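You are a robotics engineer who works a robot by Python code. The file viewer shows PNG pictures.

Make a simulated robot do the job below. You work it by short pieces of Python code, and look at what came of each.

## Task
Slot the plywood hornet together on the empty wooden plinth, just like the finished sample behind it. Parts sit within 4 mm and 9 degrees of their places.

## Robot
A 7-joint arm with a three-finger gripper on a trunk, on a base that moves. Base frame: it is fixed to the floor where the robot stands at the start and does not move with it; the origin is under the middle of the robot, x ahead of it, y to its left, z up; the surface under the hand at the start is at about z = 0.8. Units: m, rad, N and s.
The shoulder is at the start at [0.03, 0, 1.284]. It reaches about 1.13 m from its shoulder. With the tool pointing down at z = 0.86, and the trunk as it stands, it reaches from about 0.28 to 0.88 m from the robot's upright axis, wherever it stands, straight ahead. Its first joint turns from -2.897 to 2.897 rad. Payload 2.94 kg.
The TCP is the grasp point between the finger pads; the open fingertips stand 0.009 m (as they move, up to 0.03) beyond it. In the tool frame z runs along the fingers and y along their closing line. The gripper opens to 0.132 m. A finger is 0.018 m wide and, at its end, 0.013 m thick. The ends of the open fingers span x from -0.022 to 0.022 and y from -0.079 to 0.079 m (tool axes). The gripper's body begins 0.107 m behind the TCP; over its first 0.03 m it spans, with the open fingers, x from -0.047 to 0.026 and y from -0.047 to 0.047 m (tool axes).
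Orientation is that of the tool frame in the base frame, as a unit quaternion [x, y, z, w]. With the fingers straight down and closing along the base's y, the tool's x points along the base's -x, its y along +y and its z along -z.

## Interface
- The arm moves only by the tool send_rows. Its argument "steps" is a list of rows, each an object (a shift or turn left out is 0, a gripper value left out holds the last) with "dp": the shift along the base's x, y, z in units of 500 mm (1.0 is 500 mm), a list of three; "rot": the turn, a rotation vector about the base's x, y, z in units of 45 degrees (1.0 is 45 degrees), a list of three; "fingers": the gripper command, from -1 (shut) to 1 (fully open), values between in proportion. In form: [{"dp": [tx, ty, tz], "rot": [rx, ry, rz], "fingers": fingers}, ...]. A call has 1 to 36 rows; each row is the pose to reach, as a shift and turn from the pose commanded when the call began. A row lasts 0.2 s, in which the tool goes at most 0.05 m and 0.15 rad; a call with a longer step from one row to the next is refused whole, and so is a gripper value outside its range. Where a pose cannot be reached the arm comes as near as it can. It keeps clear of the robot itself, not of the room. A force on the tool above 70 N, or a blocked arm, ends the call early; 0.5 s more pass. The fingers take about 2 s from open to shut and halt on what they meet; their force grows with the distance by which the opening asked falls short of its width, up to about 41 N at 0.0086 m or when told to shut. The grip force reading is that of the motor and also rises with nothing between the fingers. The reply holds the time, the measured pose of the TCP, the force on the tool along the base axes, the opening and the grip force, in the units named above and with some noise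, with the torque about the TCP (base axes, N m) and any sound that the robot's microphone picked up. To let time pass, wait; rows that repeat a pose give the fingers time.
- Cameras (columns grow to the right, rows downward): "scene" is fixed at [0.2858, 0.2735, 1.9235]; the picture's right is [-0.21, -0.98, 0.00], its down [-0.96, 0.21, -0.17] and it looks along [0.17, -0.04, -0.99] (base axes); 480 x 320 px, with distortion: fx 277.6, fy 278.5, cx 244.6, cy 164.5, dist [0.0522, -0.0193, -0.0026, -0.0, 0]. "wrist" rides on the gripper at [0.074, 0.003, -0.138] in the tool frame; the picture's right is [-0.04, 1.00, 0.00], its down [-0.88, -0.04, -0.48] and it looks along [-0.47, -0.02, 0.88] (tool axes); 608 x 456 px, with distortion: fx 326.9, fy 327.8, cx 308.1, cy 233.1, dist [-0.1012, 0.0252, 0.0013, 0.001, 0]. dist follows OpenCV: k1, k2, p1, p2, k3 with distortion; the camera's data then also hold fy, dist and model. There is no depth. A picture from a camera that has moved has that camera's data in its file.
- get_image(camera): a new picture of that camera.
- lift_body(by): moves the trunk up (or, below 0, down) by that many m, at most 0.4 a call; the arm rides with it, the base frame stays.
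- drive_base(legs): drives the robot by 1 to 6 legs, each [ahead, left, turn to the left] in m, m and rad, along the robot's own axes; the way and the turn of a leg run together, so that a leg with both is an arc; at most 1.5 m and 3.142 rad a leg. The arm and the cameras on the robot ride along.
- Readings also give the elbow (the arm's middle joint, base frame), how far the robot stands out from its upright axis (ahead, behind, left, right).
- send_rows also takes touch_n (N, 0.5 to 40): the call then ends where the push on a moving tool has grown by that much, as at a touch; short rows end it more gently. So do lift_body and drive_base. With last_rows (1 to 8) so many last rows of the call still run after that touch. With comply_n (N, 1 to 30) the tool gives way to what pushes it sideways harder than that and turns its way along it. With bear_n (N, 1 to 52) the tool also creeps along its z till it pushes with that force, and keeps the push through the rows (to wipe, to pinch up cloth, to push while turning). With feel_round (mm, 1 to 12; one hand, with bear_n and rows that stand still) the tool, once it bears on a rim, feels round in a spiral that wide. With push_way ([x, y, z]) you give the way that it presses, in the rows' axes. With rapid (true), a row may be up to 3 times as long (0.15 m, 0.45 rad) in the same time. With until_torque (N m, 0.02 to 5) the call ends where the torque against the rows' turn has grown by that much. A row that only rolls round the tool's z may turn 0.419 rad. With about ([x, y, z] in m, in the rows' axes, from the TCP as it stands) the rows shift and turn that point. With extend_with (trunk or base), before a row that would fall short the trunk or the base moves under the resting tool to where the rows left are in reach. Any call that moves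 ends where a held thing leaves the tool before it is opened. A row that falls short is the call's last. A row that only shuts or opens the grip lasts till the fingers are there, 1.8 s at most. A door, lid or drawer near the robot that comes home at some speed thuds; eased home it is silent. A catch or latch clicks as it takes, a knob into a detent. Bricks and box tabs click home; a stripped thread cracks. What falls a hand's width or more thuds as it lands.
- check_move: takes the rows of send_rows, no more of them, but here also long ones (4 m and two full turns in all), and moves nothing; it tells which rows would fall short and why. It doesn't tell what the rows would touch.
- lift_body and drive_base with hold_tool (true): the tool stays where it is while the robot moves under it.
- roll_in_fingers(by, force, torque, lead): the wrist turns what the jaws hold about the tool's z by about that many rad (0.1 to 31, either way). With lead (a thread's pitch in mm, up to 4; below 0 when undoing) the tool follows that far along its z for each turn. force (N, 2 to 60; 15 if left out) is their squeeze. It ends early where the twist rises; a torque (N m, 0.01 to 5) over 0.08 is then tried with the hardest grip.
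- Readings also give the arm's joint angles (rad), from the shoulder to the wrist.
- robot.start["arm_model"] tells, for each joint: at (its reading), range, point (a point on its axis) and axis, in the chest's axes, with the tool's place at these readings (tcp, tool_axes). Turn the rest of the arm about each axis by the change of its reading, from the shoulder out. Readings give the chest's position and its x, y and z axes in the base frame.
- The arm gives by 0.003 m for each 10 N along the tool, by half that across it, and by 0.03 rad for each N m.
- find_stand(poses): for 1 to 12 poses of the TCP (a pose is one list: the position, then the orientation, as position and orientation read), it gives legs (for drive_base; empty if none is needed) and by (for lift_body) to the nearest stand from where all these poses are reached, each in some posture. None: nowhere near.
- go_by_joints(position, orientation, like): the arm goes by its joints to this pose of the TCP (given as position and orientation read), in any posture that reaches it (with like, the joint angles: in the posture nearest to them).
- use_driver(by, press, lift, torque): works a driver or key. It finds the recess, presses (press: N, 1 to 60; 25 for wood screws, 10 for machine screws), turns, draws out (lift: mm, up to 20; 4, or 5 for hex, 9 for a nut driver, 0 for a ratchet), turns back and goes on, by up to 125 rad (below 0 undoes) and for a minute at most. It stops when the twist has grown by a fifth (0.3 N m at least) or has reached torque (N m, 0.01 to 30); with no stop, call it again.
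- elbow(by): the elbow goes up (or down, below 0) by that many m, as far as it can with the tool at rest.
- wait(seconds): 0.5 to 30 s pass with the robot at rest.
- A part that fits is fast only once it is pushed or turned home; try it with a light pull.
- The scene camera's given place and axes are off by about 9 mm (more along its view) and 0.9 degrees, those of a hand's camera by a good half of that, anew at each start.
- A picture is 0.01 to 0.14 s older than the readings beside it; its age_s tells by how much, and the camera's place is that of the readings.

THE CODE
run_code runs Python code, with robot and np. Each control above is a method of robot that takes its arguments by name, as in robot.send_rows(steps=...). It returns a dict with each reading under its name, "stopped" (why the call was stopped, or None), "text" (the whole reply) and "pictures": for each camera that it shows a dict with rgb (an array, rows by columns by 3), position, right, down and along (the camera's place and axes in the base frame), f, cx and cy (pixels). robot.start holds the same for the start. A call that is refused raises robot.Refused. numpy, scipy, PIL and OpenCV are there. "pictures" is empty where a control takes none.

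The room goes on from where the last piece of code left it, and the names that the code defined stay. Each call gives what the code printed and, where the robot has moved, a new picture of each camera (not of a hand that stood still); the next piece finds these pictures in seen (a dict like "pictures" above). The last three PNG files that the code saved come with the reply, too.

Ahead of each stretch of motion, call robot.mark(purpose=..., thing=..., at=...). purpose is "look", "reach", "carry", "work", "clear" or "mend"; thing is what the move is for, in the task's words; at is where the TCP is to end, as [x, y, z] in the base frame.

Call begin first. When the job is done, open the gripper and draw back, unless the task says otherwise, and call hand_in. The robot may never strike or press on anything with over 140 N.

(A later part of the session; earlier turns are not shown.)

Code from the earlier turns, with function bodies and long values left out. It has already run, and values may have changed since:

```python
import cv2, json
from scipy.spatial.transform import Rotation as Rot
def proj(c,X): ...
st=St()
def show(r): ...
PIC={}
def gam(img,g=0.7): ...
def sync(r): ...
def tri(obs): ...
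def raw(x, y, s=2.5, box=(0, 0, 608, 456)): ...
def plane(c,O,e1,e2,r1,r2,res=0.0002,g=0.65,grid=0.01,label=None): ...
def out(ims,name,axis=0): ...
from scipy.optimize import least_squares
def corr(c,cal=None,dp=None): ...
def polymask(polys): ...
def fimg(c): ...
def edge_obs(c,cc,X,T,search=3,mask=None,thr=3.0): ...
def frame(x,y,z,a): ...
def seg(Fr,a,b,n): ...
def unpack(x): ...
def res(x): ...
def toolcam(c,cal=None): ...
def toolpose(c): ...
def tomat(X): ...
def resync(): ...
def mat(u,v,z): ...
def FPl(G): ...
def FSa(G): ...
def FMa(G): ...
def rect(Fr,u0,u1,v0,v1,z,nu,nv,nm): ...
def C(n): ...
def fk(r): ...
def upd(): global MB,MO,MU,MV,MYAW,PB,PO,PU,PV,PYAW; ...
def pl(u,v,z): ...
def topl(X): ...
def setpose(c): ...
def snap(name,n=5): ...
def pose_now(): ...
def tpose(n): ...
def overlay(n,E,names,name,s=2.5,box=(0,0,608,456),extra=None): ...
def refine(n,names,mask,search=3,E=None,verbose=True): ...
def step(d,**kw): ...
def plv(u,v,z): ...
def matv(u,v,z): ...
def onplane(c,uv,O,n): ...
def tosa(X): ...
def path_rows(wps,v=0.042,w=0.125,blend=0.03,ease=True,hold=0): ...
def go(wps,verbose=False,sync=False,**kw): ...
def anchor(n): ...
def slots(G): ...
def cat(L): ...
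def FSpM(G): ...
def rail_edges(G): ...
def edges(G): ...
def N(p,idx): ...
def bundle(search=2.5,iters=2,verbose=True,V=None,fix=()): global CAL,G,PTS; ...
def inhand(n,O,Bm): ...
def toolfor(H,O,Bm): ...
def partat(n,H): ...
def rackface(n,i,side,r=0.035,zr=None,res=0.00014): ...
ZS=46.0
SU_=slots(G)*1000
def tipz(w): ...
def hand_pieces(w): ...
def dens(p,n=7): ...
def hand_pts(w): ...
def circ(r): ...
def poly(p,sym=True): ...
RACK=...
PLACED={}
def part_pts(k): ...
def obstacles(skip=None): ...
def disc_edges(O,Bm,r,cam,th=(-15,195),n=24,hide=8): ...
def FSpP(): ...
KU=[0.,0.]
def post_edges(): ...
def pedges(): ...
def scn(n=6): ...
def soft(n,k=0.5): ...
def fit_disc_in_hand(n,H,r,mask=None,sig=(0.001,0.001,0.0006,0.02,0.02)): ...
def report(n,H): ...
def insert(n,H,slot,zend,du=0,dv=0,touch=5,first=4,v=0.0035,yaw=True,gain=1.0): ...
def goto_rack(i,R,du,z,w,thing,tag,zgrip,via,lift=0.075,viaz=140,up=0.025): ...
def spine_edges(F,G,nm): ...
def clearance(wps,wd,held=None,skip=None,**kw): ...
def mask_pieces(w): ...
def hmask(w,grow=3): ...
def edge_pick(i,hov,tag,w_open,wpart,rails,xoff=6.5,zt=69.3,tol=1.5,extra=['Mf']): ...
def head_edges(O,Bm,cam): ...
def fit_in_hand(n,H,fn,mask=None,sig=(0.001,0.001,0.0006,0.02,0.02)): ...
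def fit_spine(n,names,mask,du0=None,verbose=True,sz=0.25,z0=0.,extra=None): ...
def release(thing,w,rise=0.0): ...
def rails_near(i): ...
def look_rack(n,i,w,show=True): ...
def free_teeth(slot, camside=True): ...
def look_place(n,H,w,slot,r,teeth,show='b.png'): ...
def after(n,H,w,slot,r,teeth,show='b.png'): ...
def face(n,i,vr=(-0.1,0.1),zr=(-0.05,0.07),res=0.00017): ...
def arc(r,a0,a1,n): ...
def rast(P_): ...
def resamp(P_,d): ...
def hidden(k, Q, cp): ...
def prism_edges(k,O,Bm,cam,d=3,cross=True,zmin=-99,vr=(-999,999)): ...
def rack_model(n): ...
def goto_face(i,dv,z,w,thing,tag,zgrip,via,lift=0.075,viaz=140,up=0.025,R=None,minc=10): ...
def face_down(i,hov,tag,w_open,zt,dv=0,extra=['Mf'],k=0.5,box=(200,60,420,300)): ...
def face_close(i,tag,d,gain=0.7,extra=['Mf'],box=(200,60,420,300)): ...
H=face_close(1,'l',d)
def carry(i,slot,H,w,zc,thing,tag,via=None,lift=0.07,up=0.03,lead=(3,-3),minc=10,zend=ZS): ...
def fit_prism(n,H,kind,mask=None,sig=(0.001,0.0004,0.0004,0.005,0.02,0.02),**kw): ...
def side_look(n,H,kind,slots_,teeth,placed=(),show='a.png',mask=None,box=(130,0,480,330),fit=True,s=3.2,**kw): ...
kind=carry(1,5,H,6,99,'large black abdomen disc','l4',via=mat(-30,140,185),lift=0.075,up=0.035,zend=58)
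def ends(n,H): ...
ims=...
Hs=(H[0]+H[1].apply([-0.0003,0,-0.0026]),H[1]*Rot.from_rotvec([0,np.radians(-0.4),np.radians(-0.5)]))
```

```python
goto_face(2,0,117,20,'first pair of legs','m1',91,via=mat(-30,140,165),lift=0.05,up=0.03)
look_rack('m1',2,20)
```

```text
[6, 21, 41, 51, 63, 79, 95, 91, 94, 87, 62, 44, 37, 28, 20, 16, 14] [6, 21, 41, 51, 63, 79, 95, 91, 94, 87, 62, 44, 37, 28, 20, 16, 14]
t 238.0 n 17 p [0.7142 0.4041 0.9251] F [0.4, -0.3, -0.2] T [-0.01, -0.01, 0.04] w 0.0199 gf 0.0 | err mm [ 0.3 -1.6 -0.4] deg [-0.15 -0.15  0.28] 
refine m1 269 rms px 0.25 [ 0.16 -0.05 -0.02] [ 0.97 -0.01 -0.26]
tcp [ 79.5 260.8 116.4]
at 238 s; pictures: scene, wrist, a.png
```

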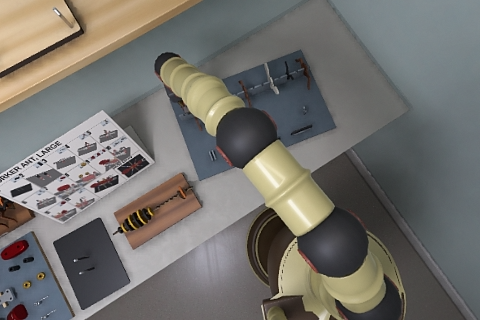

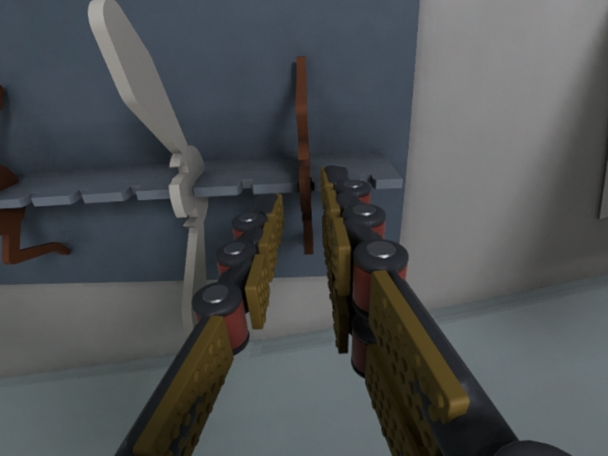

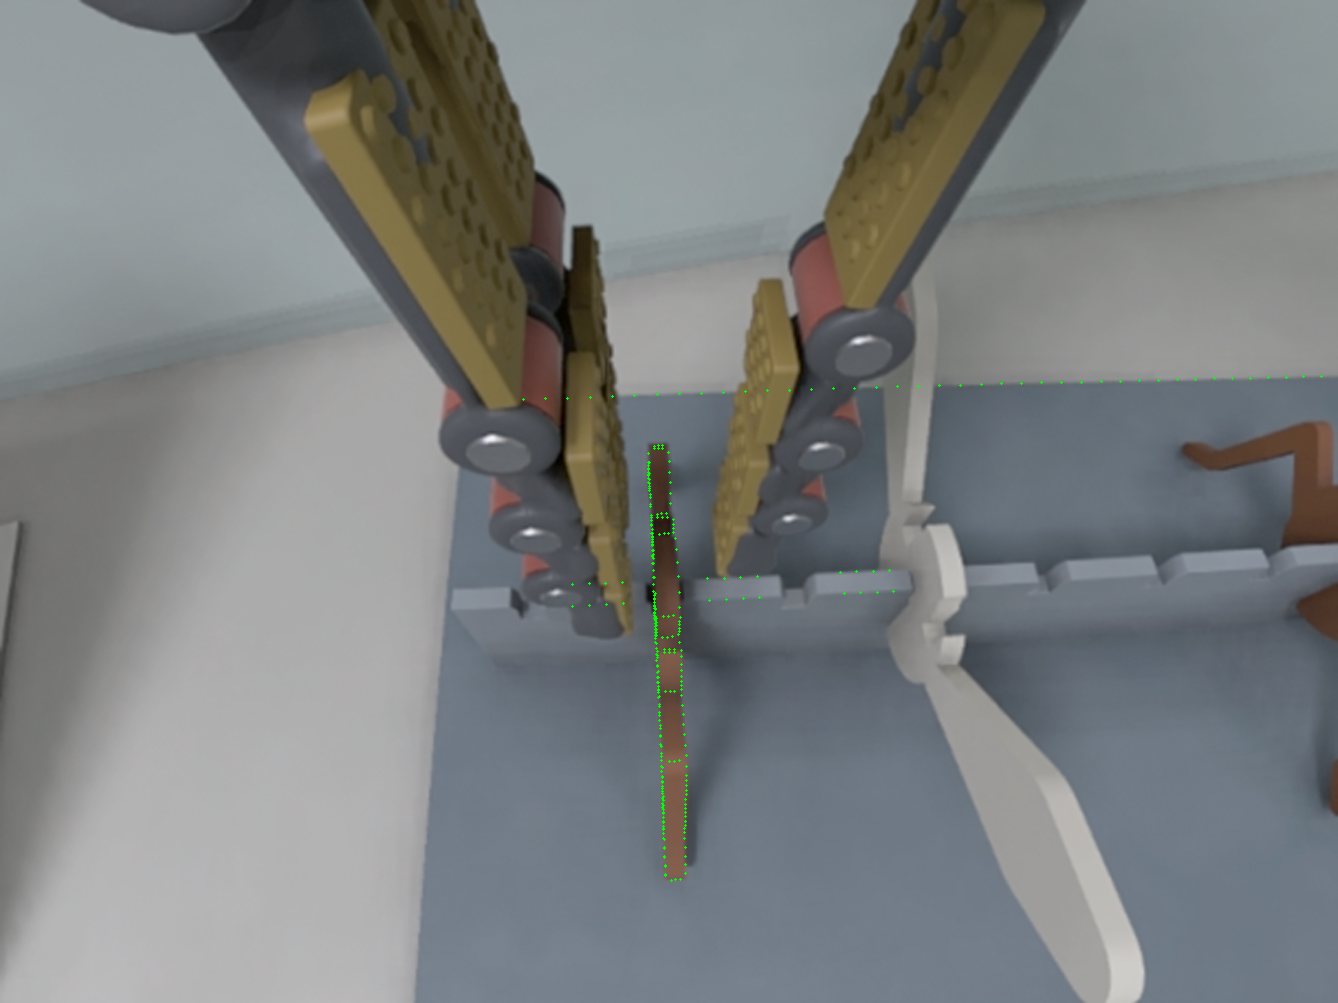

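```python
r,d=face_down(2,'m1','m',20,92,box=(200,40,420,300)); print(d)
if not r['stopped'] and abs(d[0])<2.2 and abs(d[1])<2.5 and abs(d[2])<2: H=face_close(2,'m',d,gain=0.9,box=(200,40,420,300))
```

```text
t 239.9 n 6 p [0.7124 0.4069 0.9013] F [0.1, -0.6, -0.3] T [-0.01, 0.01, 0.0] w 0.0199 gf 0.0 | err mm [-1.5  1.2  0.8] deg [-0.25 -0.   -0.23] 
refine m2 266 rms px 0.44 [ 0.22 -0.   -0.01] [ 1.39 -1.12 -0.24]
tcp [ 77.4 259.6  92.6] want [ 78.         259.67709288] 92
[-0.6        -0.07709288  0.6       ]
t 240.8 n 1 p [0.7136 0.4061 0.9009] F [-1.0, 0.1, -0.3] T [-0.01, -0.01, 0.0] w 0.0059 gf 34.9 | err mm [-0.4  0.9  0.4] deg [-0.37  0.06 -0.24] 
refine m3 107 rms px 0.33 [ 0.22 -0.09 -0.04] [ 0.51 -0.51  0.11]
tcp [ 77.7 260.1  92.6]
H [ 0.41 -0.19 41.37] [-0.15 -0.   -0.27]
at 241 s; pictures: scene, wrist, a.png, b.png
```

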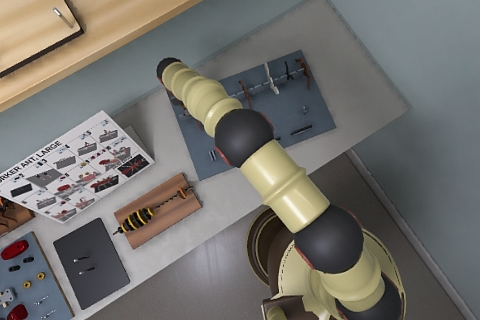

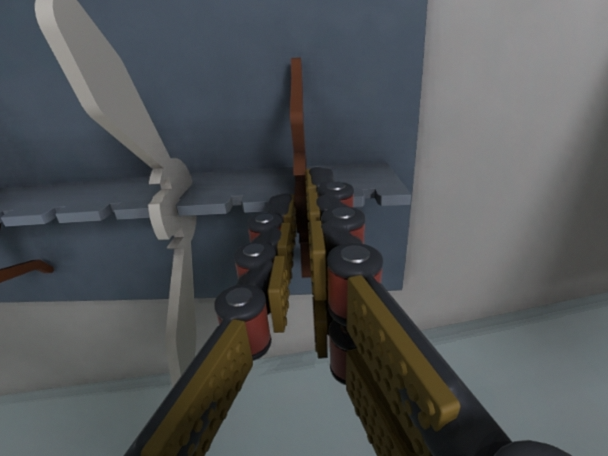

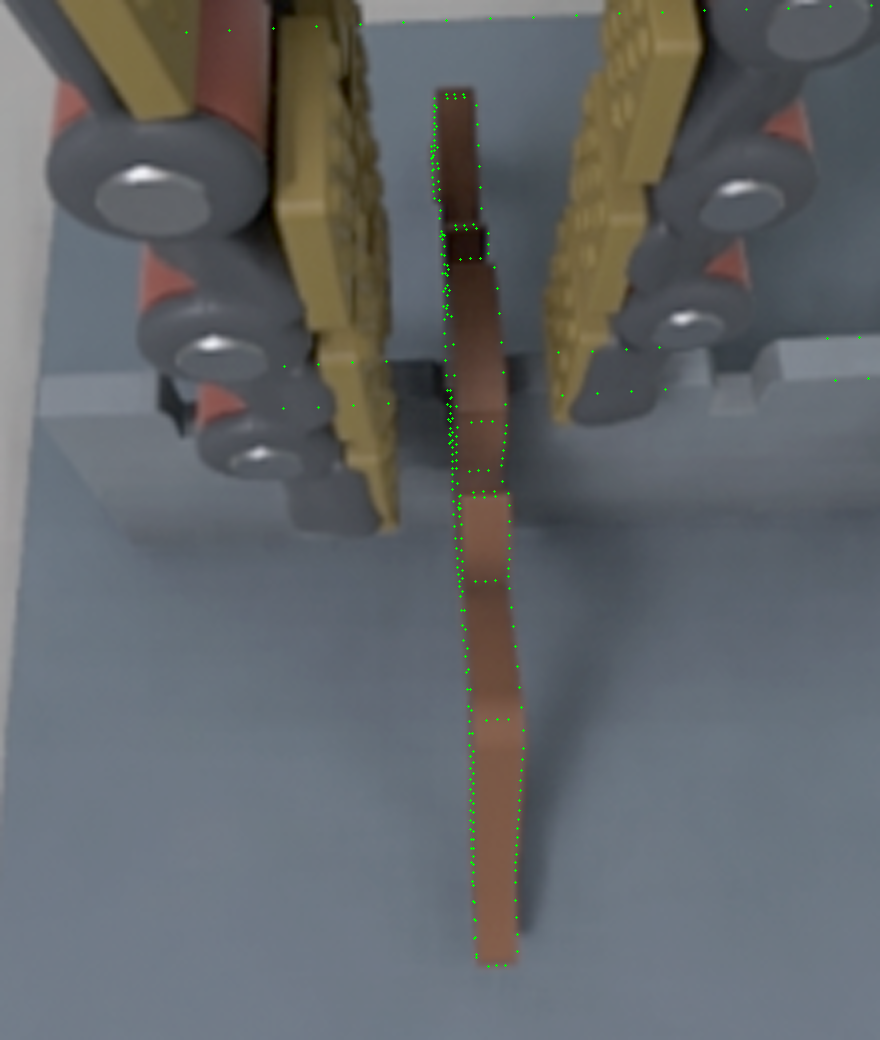

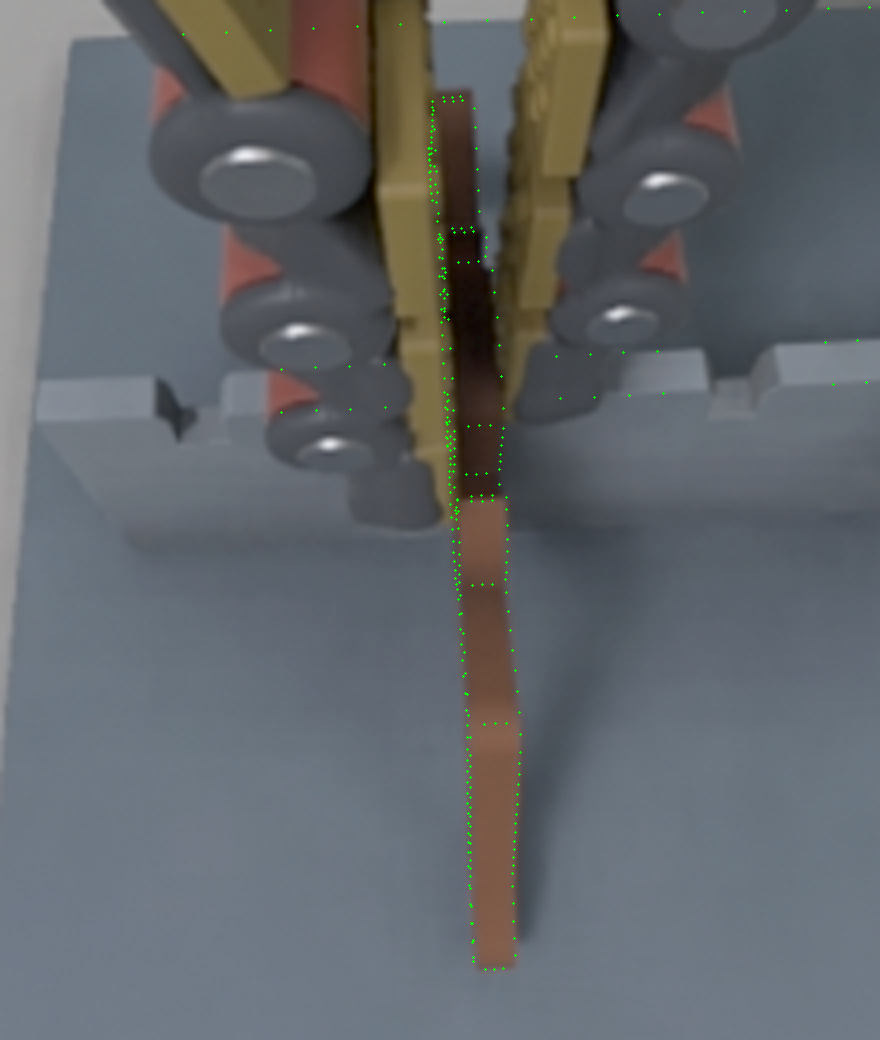

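```python
def carry(i,slot,H,w,zc,thing,tag,via=None,lift=0.07,up=0.03,lead=(3,-3),minc=10,zend=ZS,slow=0.03,dry=False):
    kind=RACK.pop(i); held=H[1].apply(part_pts(kind))+H[0]; p0=st.p.copy()
    tgt,Rt=toolfor(H,pl(SU_[slot-1]+KU[0],KU[1],zc),PB); vs=[] if via is None else (via if isinstance(via,list) else [via])
    wp=[(p0+[0,0,slow],None,None),(p0+[0,0,lift],None,None)]+[(x,None,None) for x in vs]+[(tgt+[0,0,up]+plv(*lead,0),Rt,None),(tgt,None,None)]
    kw=dict(blend=[0,0.03]+[0.1]*len(vs)+[0.025],v=[0.01,0.028]+[0.044]*len(vs)+[0.044,0.012])
    cl=clearance(wp,w,held,**kw); print(cl)
    if dry or min(min(x) for x in cl[7:-4])<minc: RACK[i]=kind; raise Exception('clearance' if not dry else 'dry')
    robot.mark(purpose='carry',thing=thing,at=(tgt-[0,0,(zc-zend)/1000]).tolist())
    r=go(wp,**kw); snap(tag); return kind
def slip(n0,n1,H,kind,**kw):
    a=fit_prism(n0,H,kind,**kw); b=fit_prism(n1,a,kind,**kw)
    dp=a[1].inv().apply(b[0]-a[0]); dR=a[1].inv()*b[1]
    # across the plate take the fit itself, within the plate only the change since the grip
    e=H[1].inv().apply(b[0]-H[0]); rv=(H[1].inv()*b[1]).as_rotvec(); r0=dR.as_rotvec()
    return H[0]+H[1].apply([e[0],dp[1],dp[2]]),H[1]*Rot.from_rotvec([r0[0],rv[1],rv[2]])
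soft('m3',0.7)
kind=carry(2,9,H,6,91,'first pair of legs','m4',via=mat(-30,140,185),lift=0.095,up=0.035,zend=49)
SG=(0.001,0.001,0.002,0.02,0.02,0.02)
Hs=slip('m3','m4',H,kind,sig=SG)
side_look('m4',Hs,kind,[10,11,12,13],[10,11,12],placed=[4,5,6,7,8],fit=False)
```

```text
[(3, 6), (8, 1), (16, 1), (26, 1), (42, 4), (68, 30), (90, 51), (97, 38), (106, 37), (117, 56), (113, 45), (98, 23), (86, 17), (76, 19), (73, 35), (67, 28), (56, 18), (48, 9), (42, 4), (40, 2)]
t 245.2 n 20 p [0.3717 0.5952 0.9577] F [0.0, -0.2, -1.1] T [0.01, 0.01, -0.06] w 0.0059 gf 40.2 | err mm [-2.1 -1.   0.2] deg [ 0.17  0.33 -0.32] 
in-hand shift mm [ 0.25 -0.66  2.47] deg [ 0.88 -1.06 -0.7 ] 327 364
in-hand shift mm [ 0.05 -0.06 -0.03] deg [ 0.07 -0.16 -0.09] 324 364
refine m4 103 rms px 0.29 [0.   0.03 0.09] [0.06 0.28 0.52]
m4 spine shift [0.04 0.55 0.4 ] inliers 214 of 250 264
part at [25.  -2.1 91.7] deg [-0.22 -0.93 -1.02]
at 245 s; pictures: scene, wrist, a.png
```

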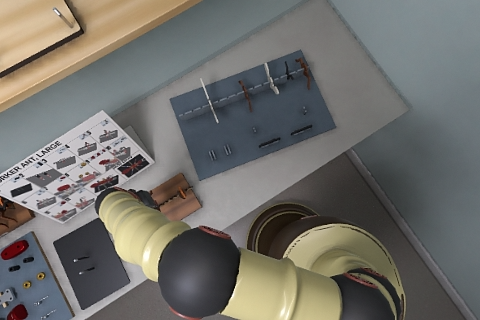

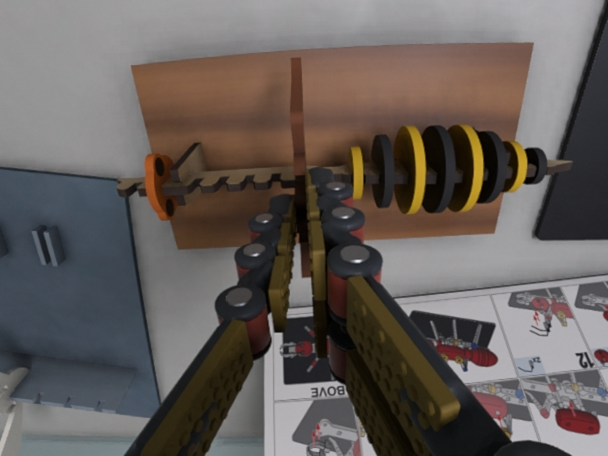

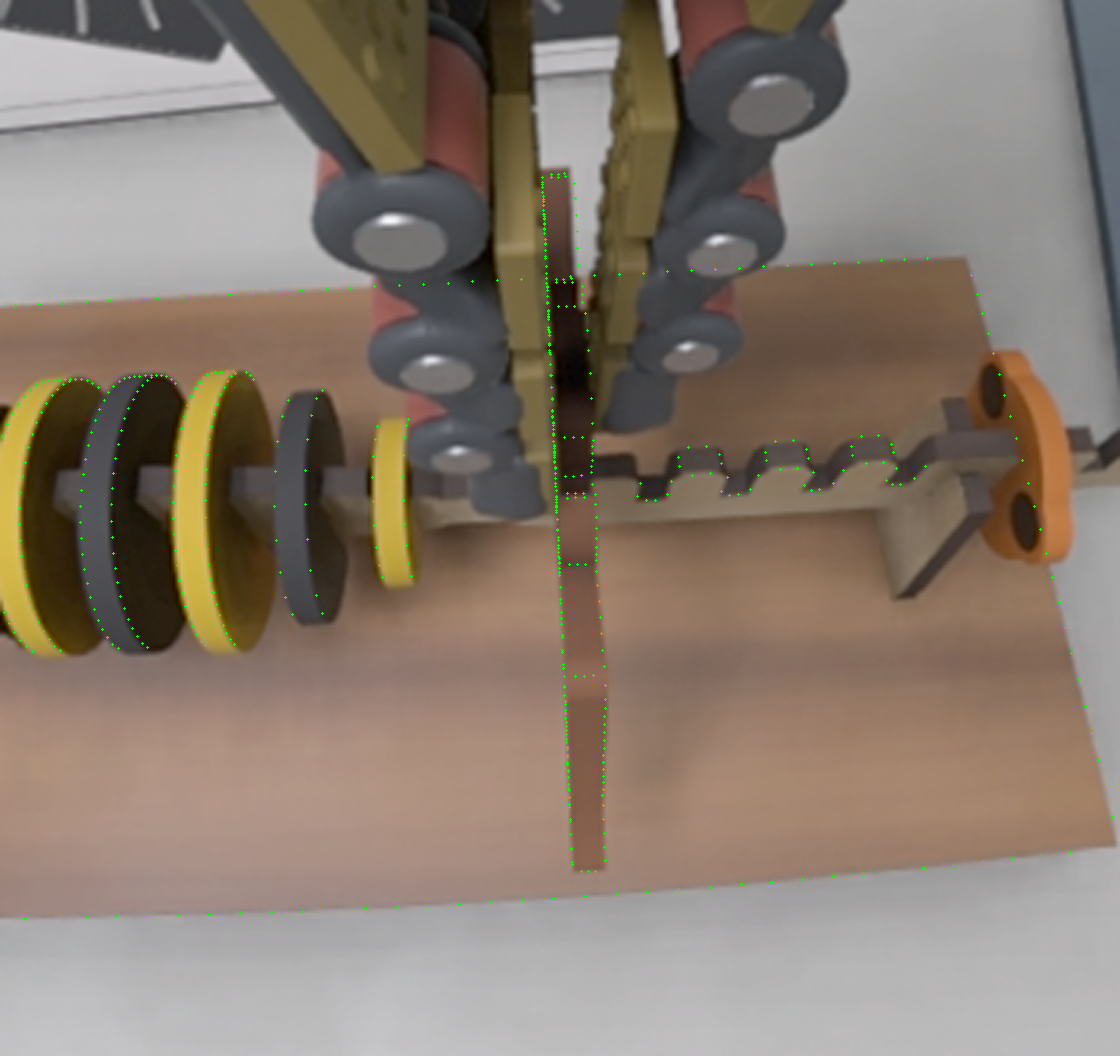

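```python
EM=np.array([-0.001,0.00045,0])
def insert2(n,H,slot,zend,du=None,dv=None,touch=4,first=3,v=0.004,keep=0.3,yaw=0.8,u=None):
    O,Rk=partat(n,H); o=topl(O); du=KU[0] if du is None else du; dv=KU[1] if dv is None else dv
    e=st.pa-st.p; ch=((1-keep)*(EM-e))@PB*1000
    d=np.array([(SU_[slot-1] if u is None else u)+du-o[0],dv-o[1]])-ch[:2]
    ang=(Rot.from_matrix(PB).inv()*Rk).as_rotvec()[2]
    dR=Rot.from_rotvec([0,0,-ang*yaw if abs(ang)>np.radians(0.4) else 0]); p0=st.p.copy(); lever=O-tpose(n)[0]; p0=p0+lever-dR.apply(lever)
    dz=zend-o[2]+e[2]*700
    print('correction',d.round(2),'expected drift',ch[:2].round(2),'down',round(dz,1))
    return go([(p0+plv(*d,-first),dR*st.R,None),(p0+plv(*d,dz),None,None)],v=[0.0018,v],ease=False,blend=0,touch_n=touch)
r=insert2('m4',Hs,9,49,dv=0.4)
snap('m5'); Hs=slip('m4','m5',Hs,kind,sig=SG); side_look('m5',Hs,kind,[10,11,12,13],[10,11,12],placed=[4,5,6,7,8],fit=False); print(topl(tpose('m5')[0]))
```

```text
correction [0.77 1.43] expected drift [-0.73  1.07] down -42.5
t 248.0 n 12 p [0.3734 0.5967 0.915 ] F [0.3, 0.5, 0.7] T [-0.02, -0.06, -0.03] w 0.0059 gf 40.1 | err mm [-2.   0.7  0.1] deg [-0.05  0.   -0.32] 
in-hand shift mm [ 0.08 -0.66  2.51] deg [ 0.88  0.02 -0.03] 319 364
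in-hand shift mm [ 0.01 -0.2   0.08] deg [0.3  0.05 0.03] 317 362
refine m5 94 rms px 0.19 [-0.05  0.1   0.02] [-0.64 -0.91  0.73]
m5 spine shift [ 0.02 -0.34  0.68] inliers 159 of 239 263
part at [25.5 -1.4 49.2] deg [ 0.24 -1.19 -0.27]
[24.8 -0.6 90.5]
at 248 s; pictures: scene, wrist, a.png
```

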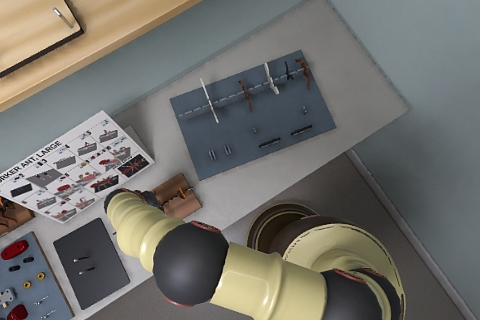

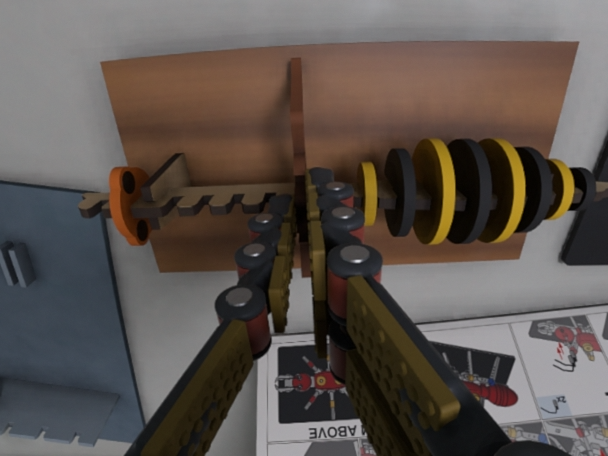

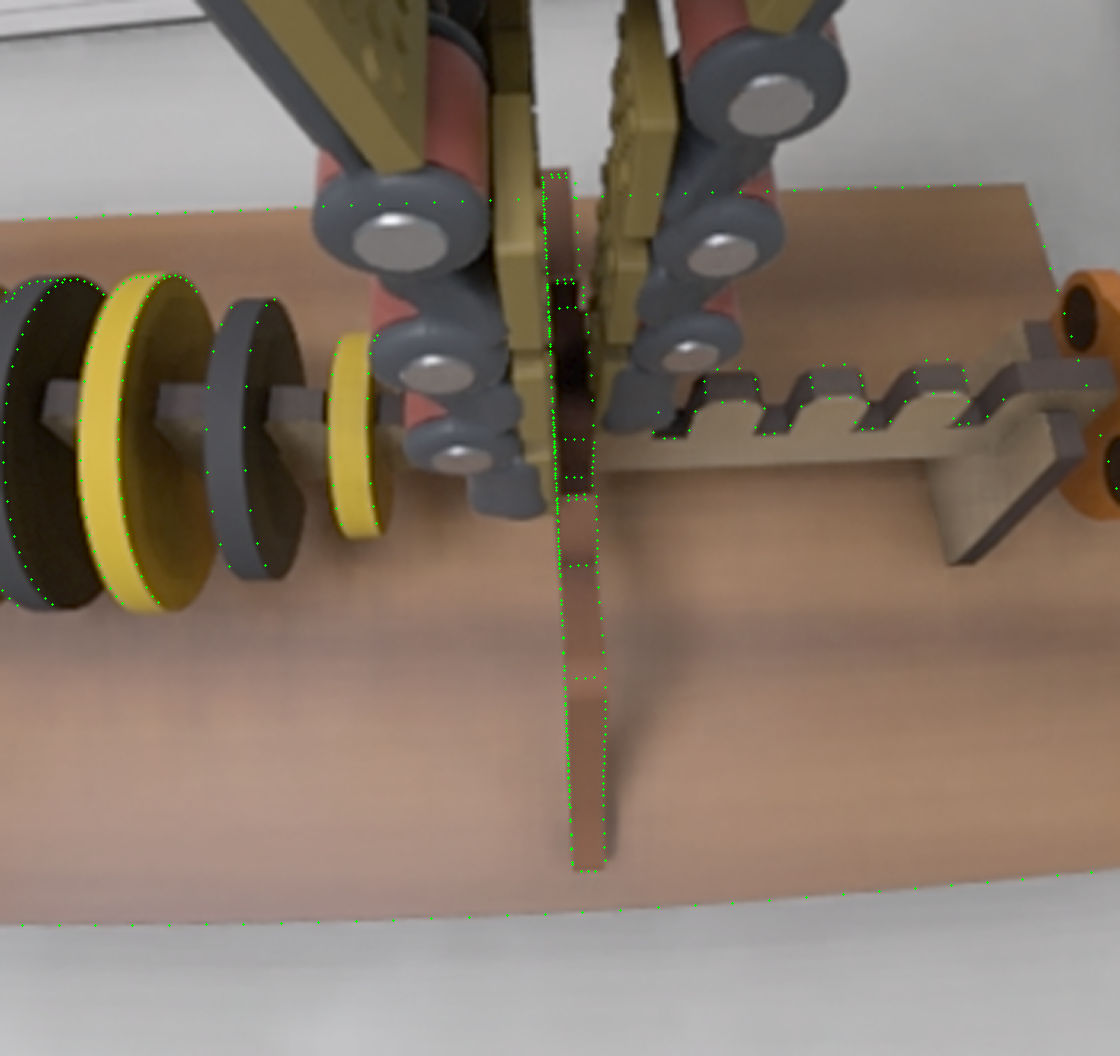

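```python
PLACED[9]=kind
release('first pair of legs',14)
snap('m6'); side_look('m6',None,kind,[10,11,12,13],[10,11,12],placed=[4,5,6,7,8],mask=hmask(14),show=None)
def seat(n,slot,kind,mask,show='b.png',box=(230,20,380,300),s=4):
    c=C(n); cam=c['position']; x=np.zeros(6); O0=pl(SU_[slot-1]+KU[0],KU[1],ZS)
    def P_(x): return O0+PB@x[:3],PB@Rot.from_rotvec(x[3:]).as_matrix()
    for sr in (4,2.5,1.5):
        O,Bm=P_(x); X,T=prism_edges(kind,O,Bm,cam,d=2); uv,nn,ok=edge_obs(PIC[n],c,X,T,search=sr,mask=mask,thr=3); L=((X-O)@Bm)[ok]
        def res(x):
            O,Bm=P_(x); e=((proj(c,L@Bm.T+O)-uv[ok])*nn[ok]).sum(1)/0.5; return np.r_[e/(1+e*e/4)**.3,x/np.array([0.001,0.0004,0.005,0.02,0.03,0.03])]
        x=least_squares(res,x,x_scale=0.001).x
    print('slot',slot,'off mm',(x[:3]*1000).round(2),'deg',np.degrees(x[3:]).round(2),ok.sum())
    if show: overlay(n,{'d':prism_edges(kind,O0,PB,cam)},['d'],show,s,box)
seat('m6',9,kind,hmask(14))
goto_face(8,0,117,20,'second pair of legs','n1',92,via=mat(215,90,150),lift=0.06,up=0.03)
look_rack('n1',8,20)
```

```text
t 249.1 n 1 p [0.3738 0.5964 0.9152] F [0.5, -0.1, -0.4] T [-0.01, 0.0, -0.01] w 0.0138 gf 0.1 | err mm [-1.6  0.4  0.3] deg [-0.05  0.13 -0.26] ['mean force: [0.24, -0.13, -0.05]']
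refine m6 95 rms px 0.22 [-0.06  0.08 -0.04] [-0.5  -0.51  0.49]
m6 spine shift [-0.13  0.24  0.43] inliers 187 of 237 263
slot 9 off mm [-0.17 -1.19  3.22] deg [ 1.01 -0.36  0.01] 338
[2, 11, 32, 48, 51, 50, 58, 81, 102, 76, 55, 49, 55, 58, 43, 36, 28, 20, 16, 14] [2, 11, 32, 48, 51, 50, 58, 81, 102, 76, 55, 49, 55, 58, 43, 36, 28, 20, 16, 14]
t 253.4 n 20 p [0.7447 0.1849 0.9268] F [0.8, -0.4, 0.2] T [0.01, -0.01, 0.01] w 0.0201 gf 0.0 | err mm [-4.  -1.5  1.3] deg [ 0.21  0.05 -0.02] 
refine n1 295 rms px 0.26 [ 0.04 -0.    0.09] [ 1.71 -0.4  -0.79]
tcp [301.4 257.2 117.5]
at 253 s; pictures: scene, wrist, b.png, a.png
```

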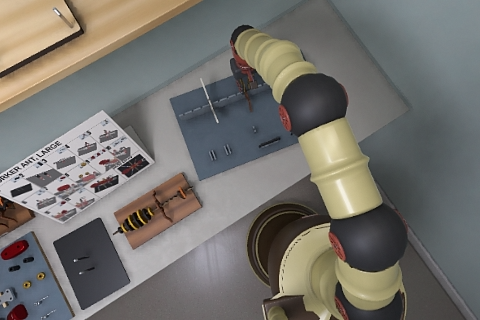

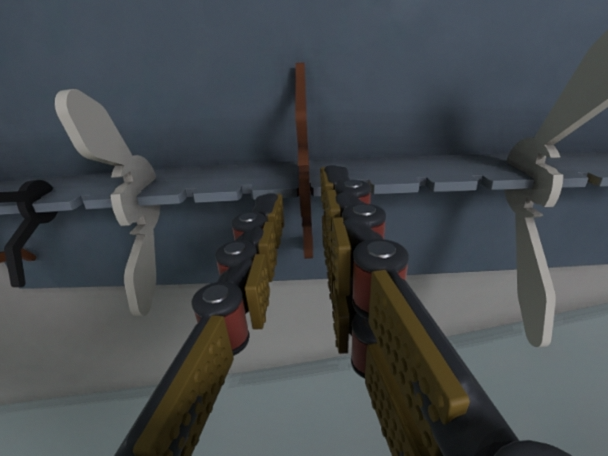

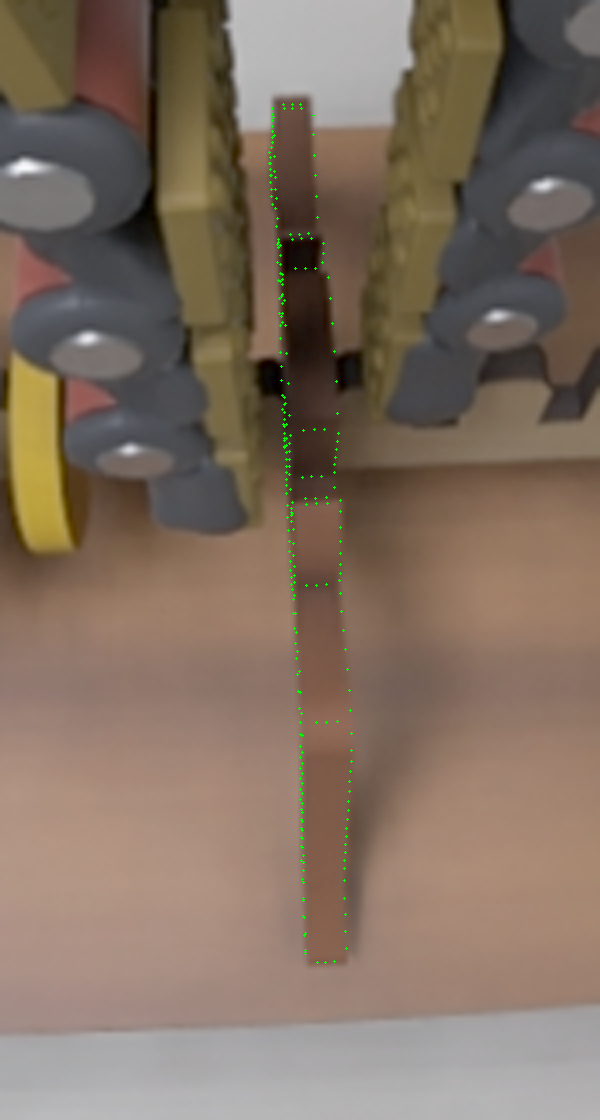

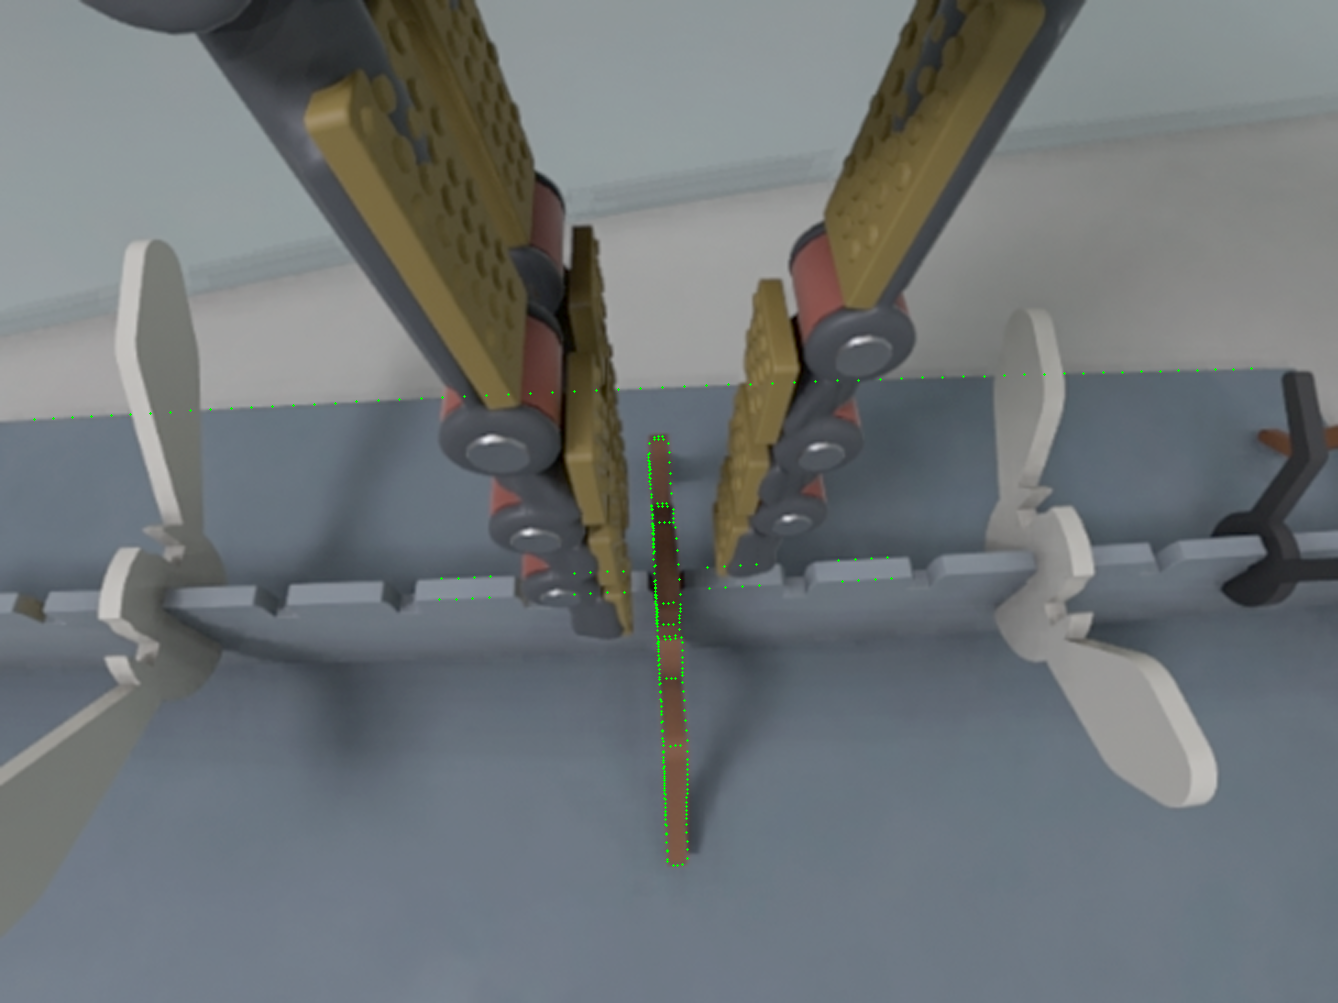

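```python
r,d=face_down(8,'n1','n',20,91.5,k=0.25,box=(200,40,420,300)); print(d)
if not r['stopped'] and abs(d[0])<2.2 and abs(d[1])<2.5 and abs(d[2])<2: H=face_close(8,'n',d,gain=0.9,box=(200,40,420,300))
```

```text
t 255.1 n 6 p [0.7476 0.1867 0.8992] F [-0.6, 0.1, 0.0] T [0.01, -0.02, -0.01] w 0.0201 gf 0.0 | err mm [-1.   0.3 -0.9] deg [ 0.21  0.04 -0.  ] 
refine n2 303 rms px 0.36 [0.19 0.04 0.2 ] [ 1.44 -1.    0.14]
tcp [300.1 259.9  90.8] want [300.         259.67709288] 91.5
[ 0.1         0.22290712 -0.7       ]
t 256.3 n 1 p [0.7477 0.1865 0.8995] F [0.2, 0.2, -0.2] T [0.01, -0.01, -0.01] w 0.0059 gf 36.7 | err mm [-1.   0.1 -0.6] deg [ 0.19  0.06 -0.  ] ['mean force: [0.17, -0.28, -0.31]']
refine n3 130 rms px 0.23 [ 0.01 -0.04  0.07] [ 1.06 -0.07  0.04]
tcp [299.9 259.9  91. ]
H [ 0.22 -0.23 39.77] [0.21 0.02 0.07]
at 256 s; pictures: scene, wrist, a.png, b.png
```

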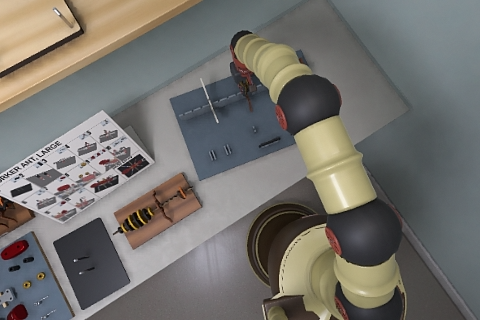

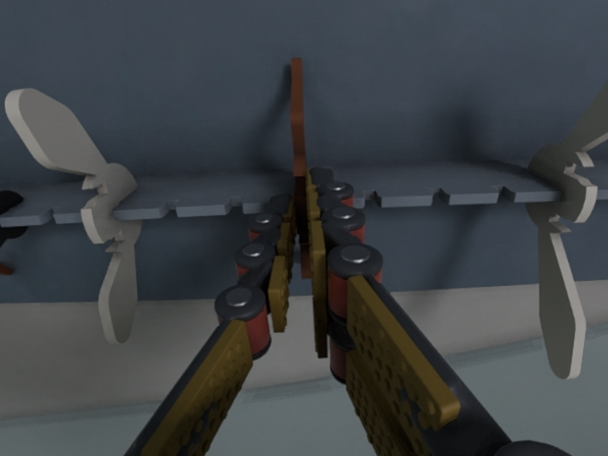

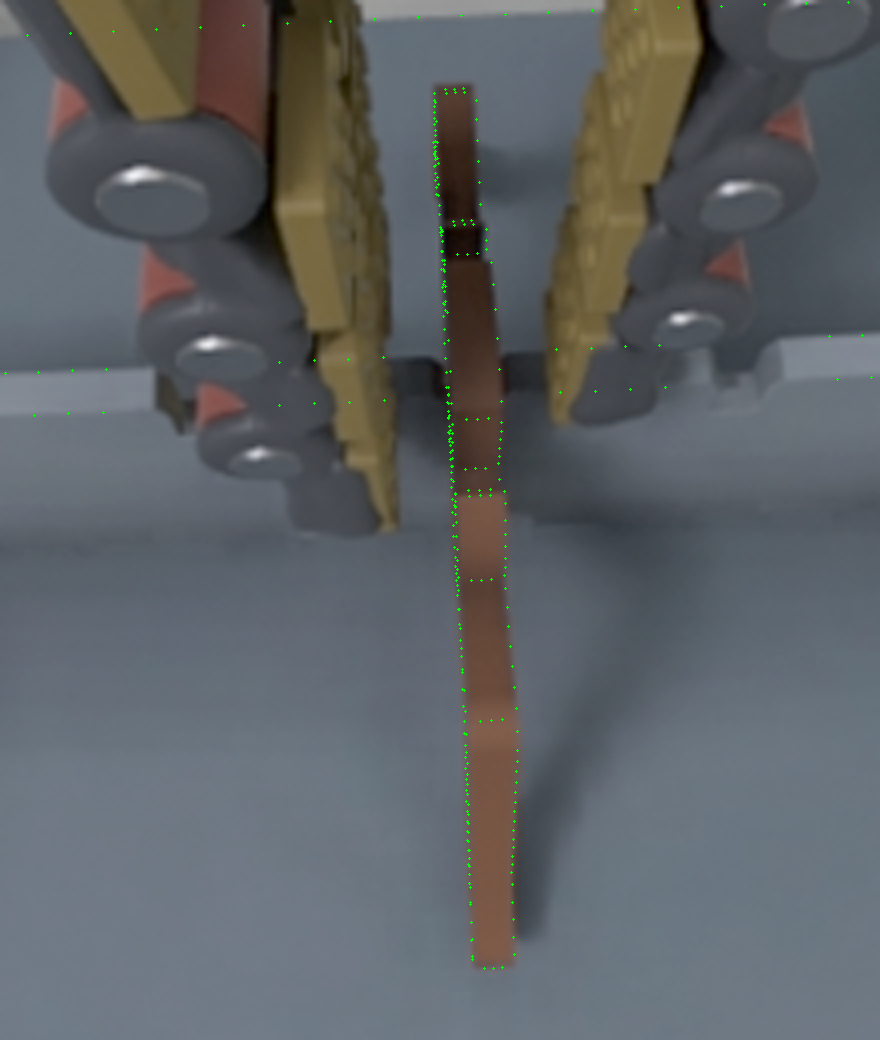

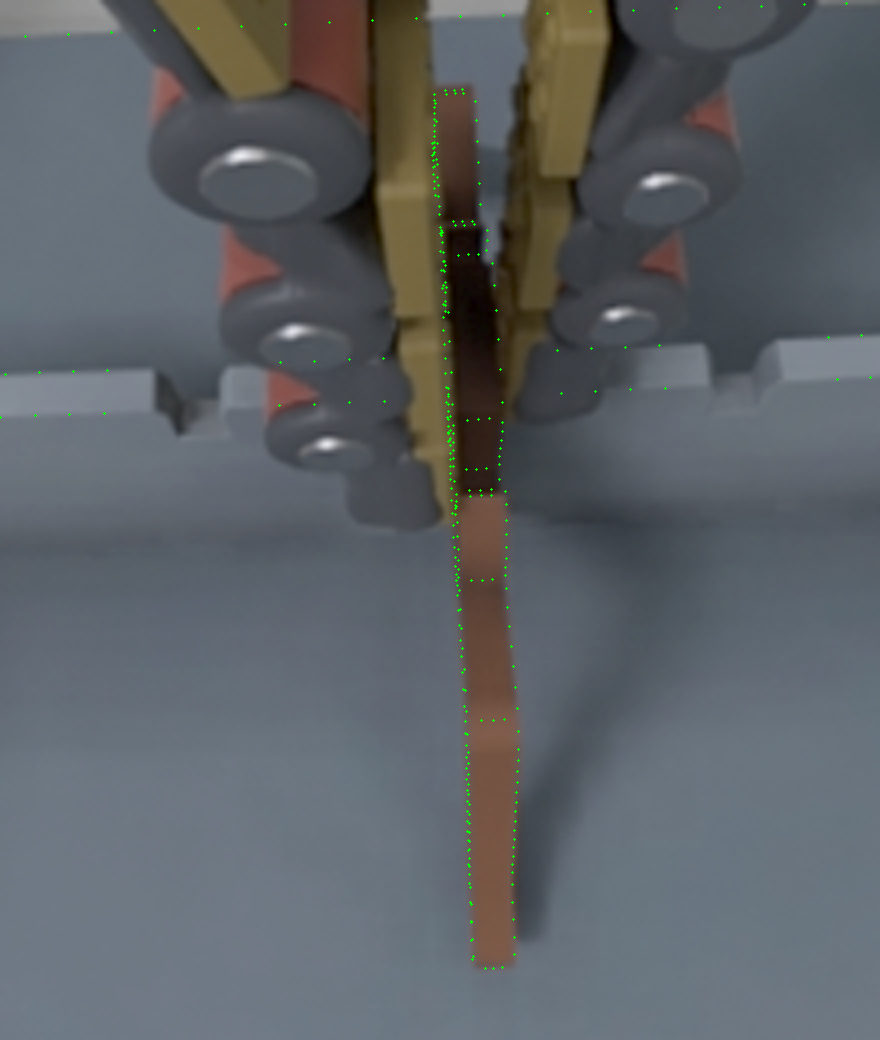

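```python
soft('n3',0.5)
kind=carry(8,11,H,6,91,'second pair of legs','n4',via=mat(205,80,190),lift=0.095,up=0.04,zend=50)
Hs=slip('n3','n4',H,kind,sig=SG)
side_look('n4',Hs,kind,[12,13],[12],placed=[5,6,7,8],fit=False); print(topl(tpose('n4')[0]))
```

```text
[(2, 6), (7, 1), (15, 1), (26, 1), (42, 5), (68, 32), (90, 48), (99, 40), (85, 43), (75, 55), (75, 24), (85, 20), (104, 36), (127, 73), (101, 74), (85, 55), (76, 41), (76, 39), (73, 38), (62, 29), (50, 18), (42, 9), (37, 4), (35, 2)]
t 261.4 n 24 p [0.3844 0.5609 0.9551] F [-0.1, 0.3, -0.7] T [0.04, 0.02, 0.01] w 0.0059 gf 40.3 | err mm [-1.1 -1.2 -0.7] deg [-0.02 -0.13 -0.08] 
in-hand shift mm [ 0.13 -0.64  1.61] deg [ 0.88 -0.57 -0.35] 338 365
in-hand shift mm [-0.18  0.09 -0.57] deg [-0.07  0.45  0.48] 298 363
refine n4 97 rms px 0.24 [ 0.04  0.1  -0.06] [-0.46  0.25  0.42]
n4 spine shift [ 0.23 -0.01  0.61] inliers 158 of 171 178
part at [61.1 -1.7 90. ] deg [-0.04 -0.12 -0.  ]
[ 61.1  -1.6 130.3]
at 261 s; pictures: scene, wrist, a.png
```

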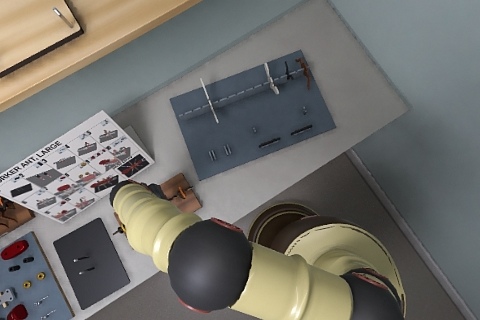

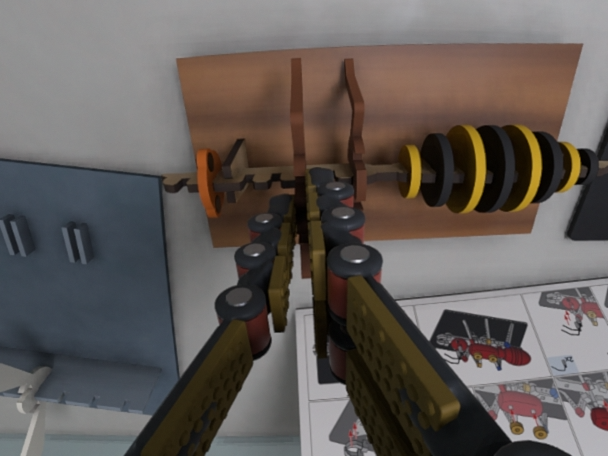

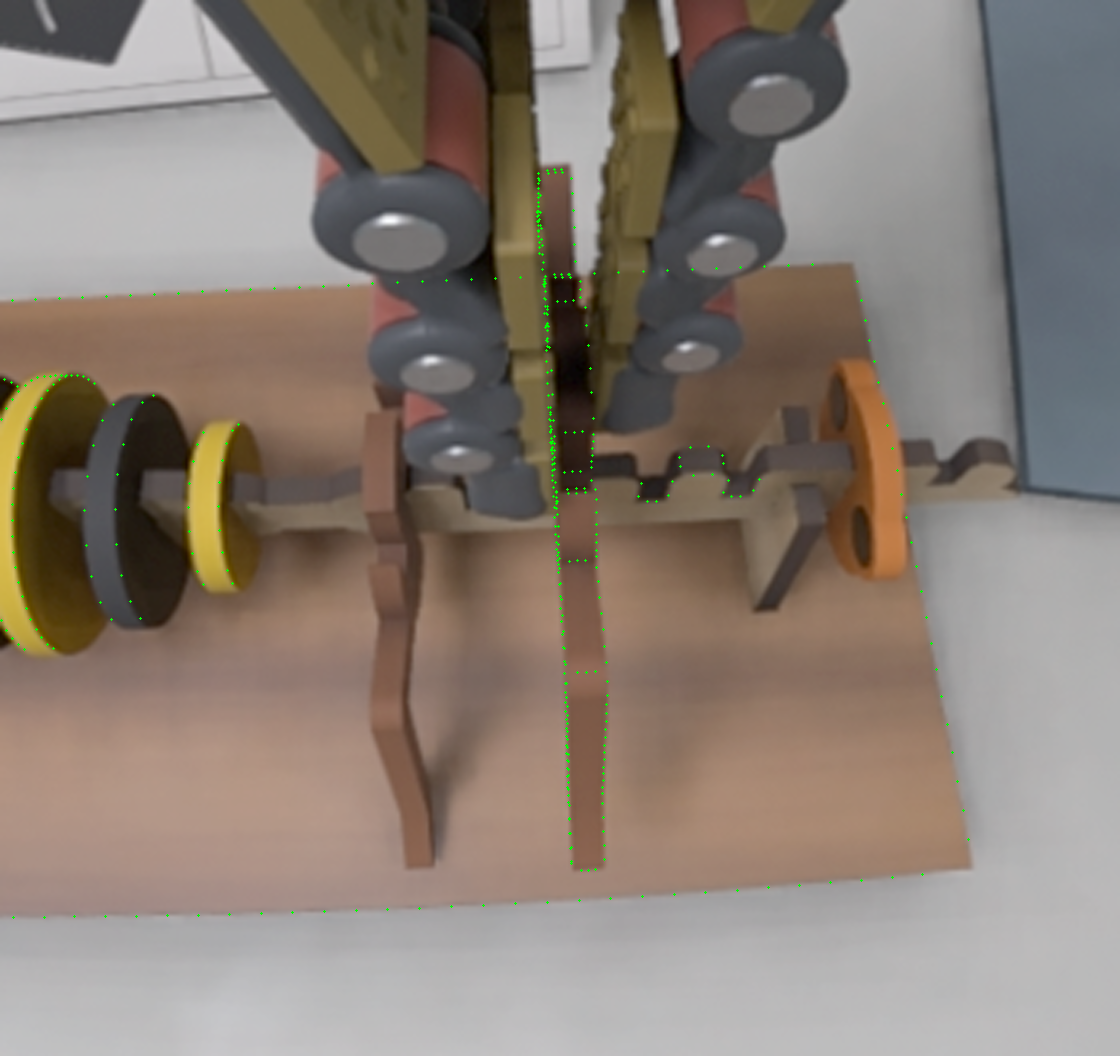

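```python
r=insert2('n4',Hs,11,50,dv=0.3)
snap('n5'); Hs=slip('n4','n5',Hs,kind,sig=SG); side_look('n5',Hs,kind,[12,13],[12],placed=[6,7,8],fit=False); print(topl(tpose('n5')[0]))
```

```text
correction [1.2  1.53] expected drift [-1.07  0.47] down -40.5
t 264.4 n 12 p [0.3864 0.5618 0.9161] F [0.1, -0.1, 0.1] T [-0.03, 0.03, -0.01] w 0.0059 gf 40.0 | err mm [-1.   0.3  0.8] deg [-0.04 -0.09 -0.12] 
in-hand shift mm [-0.18 -0.64  1.66] deg [0.93 0.23 0.29] 295 363
in-hand shift mm [ 0.07 -0.08  0.28] deg [ 0.09 -0.01 -0.06] 296 363
refine n5 88 rms px 0.24 [-0.05  0.07 -0.02] [ 0.14 -0.21  0.09]
n5 spine shift [0.5  0.57 0.19] inliers 99 of 105 117
part at [61.7  0.8 51. ] deg [ 0.01 -0.    0.22]
[61.7  1.  91.1]
at 264 s; pictures: scene, wrist, a.png
```

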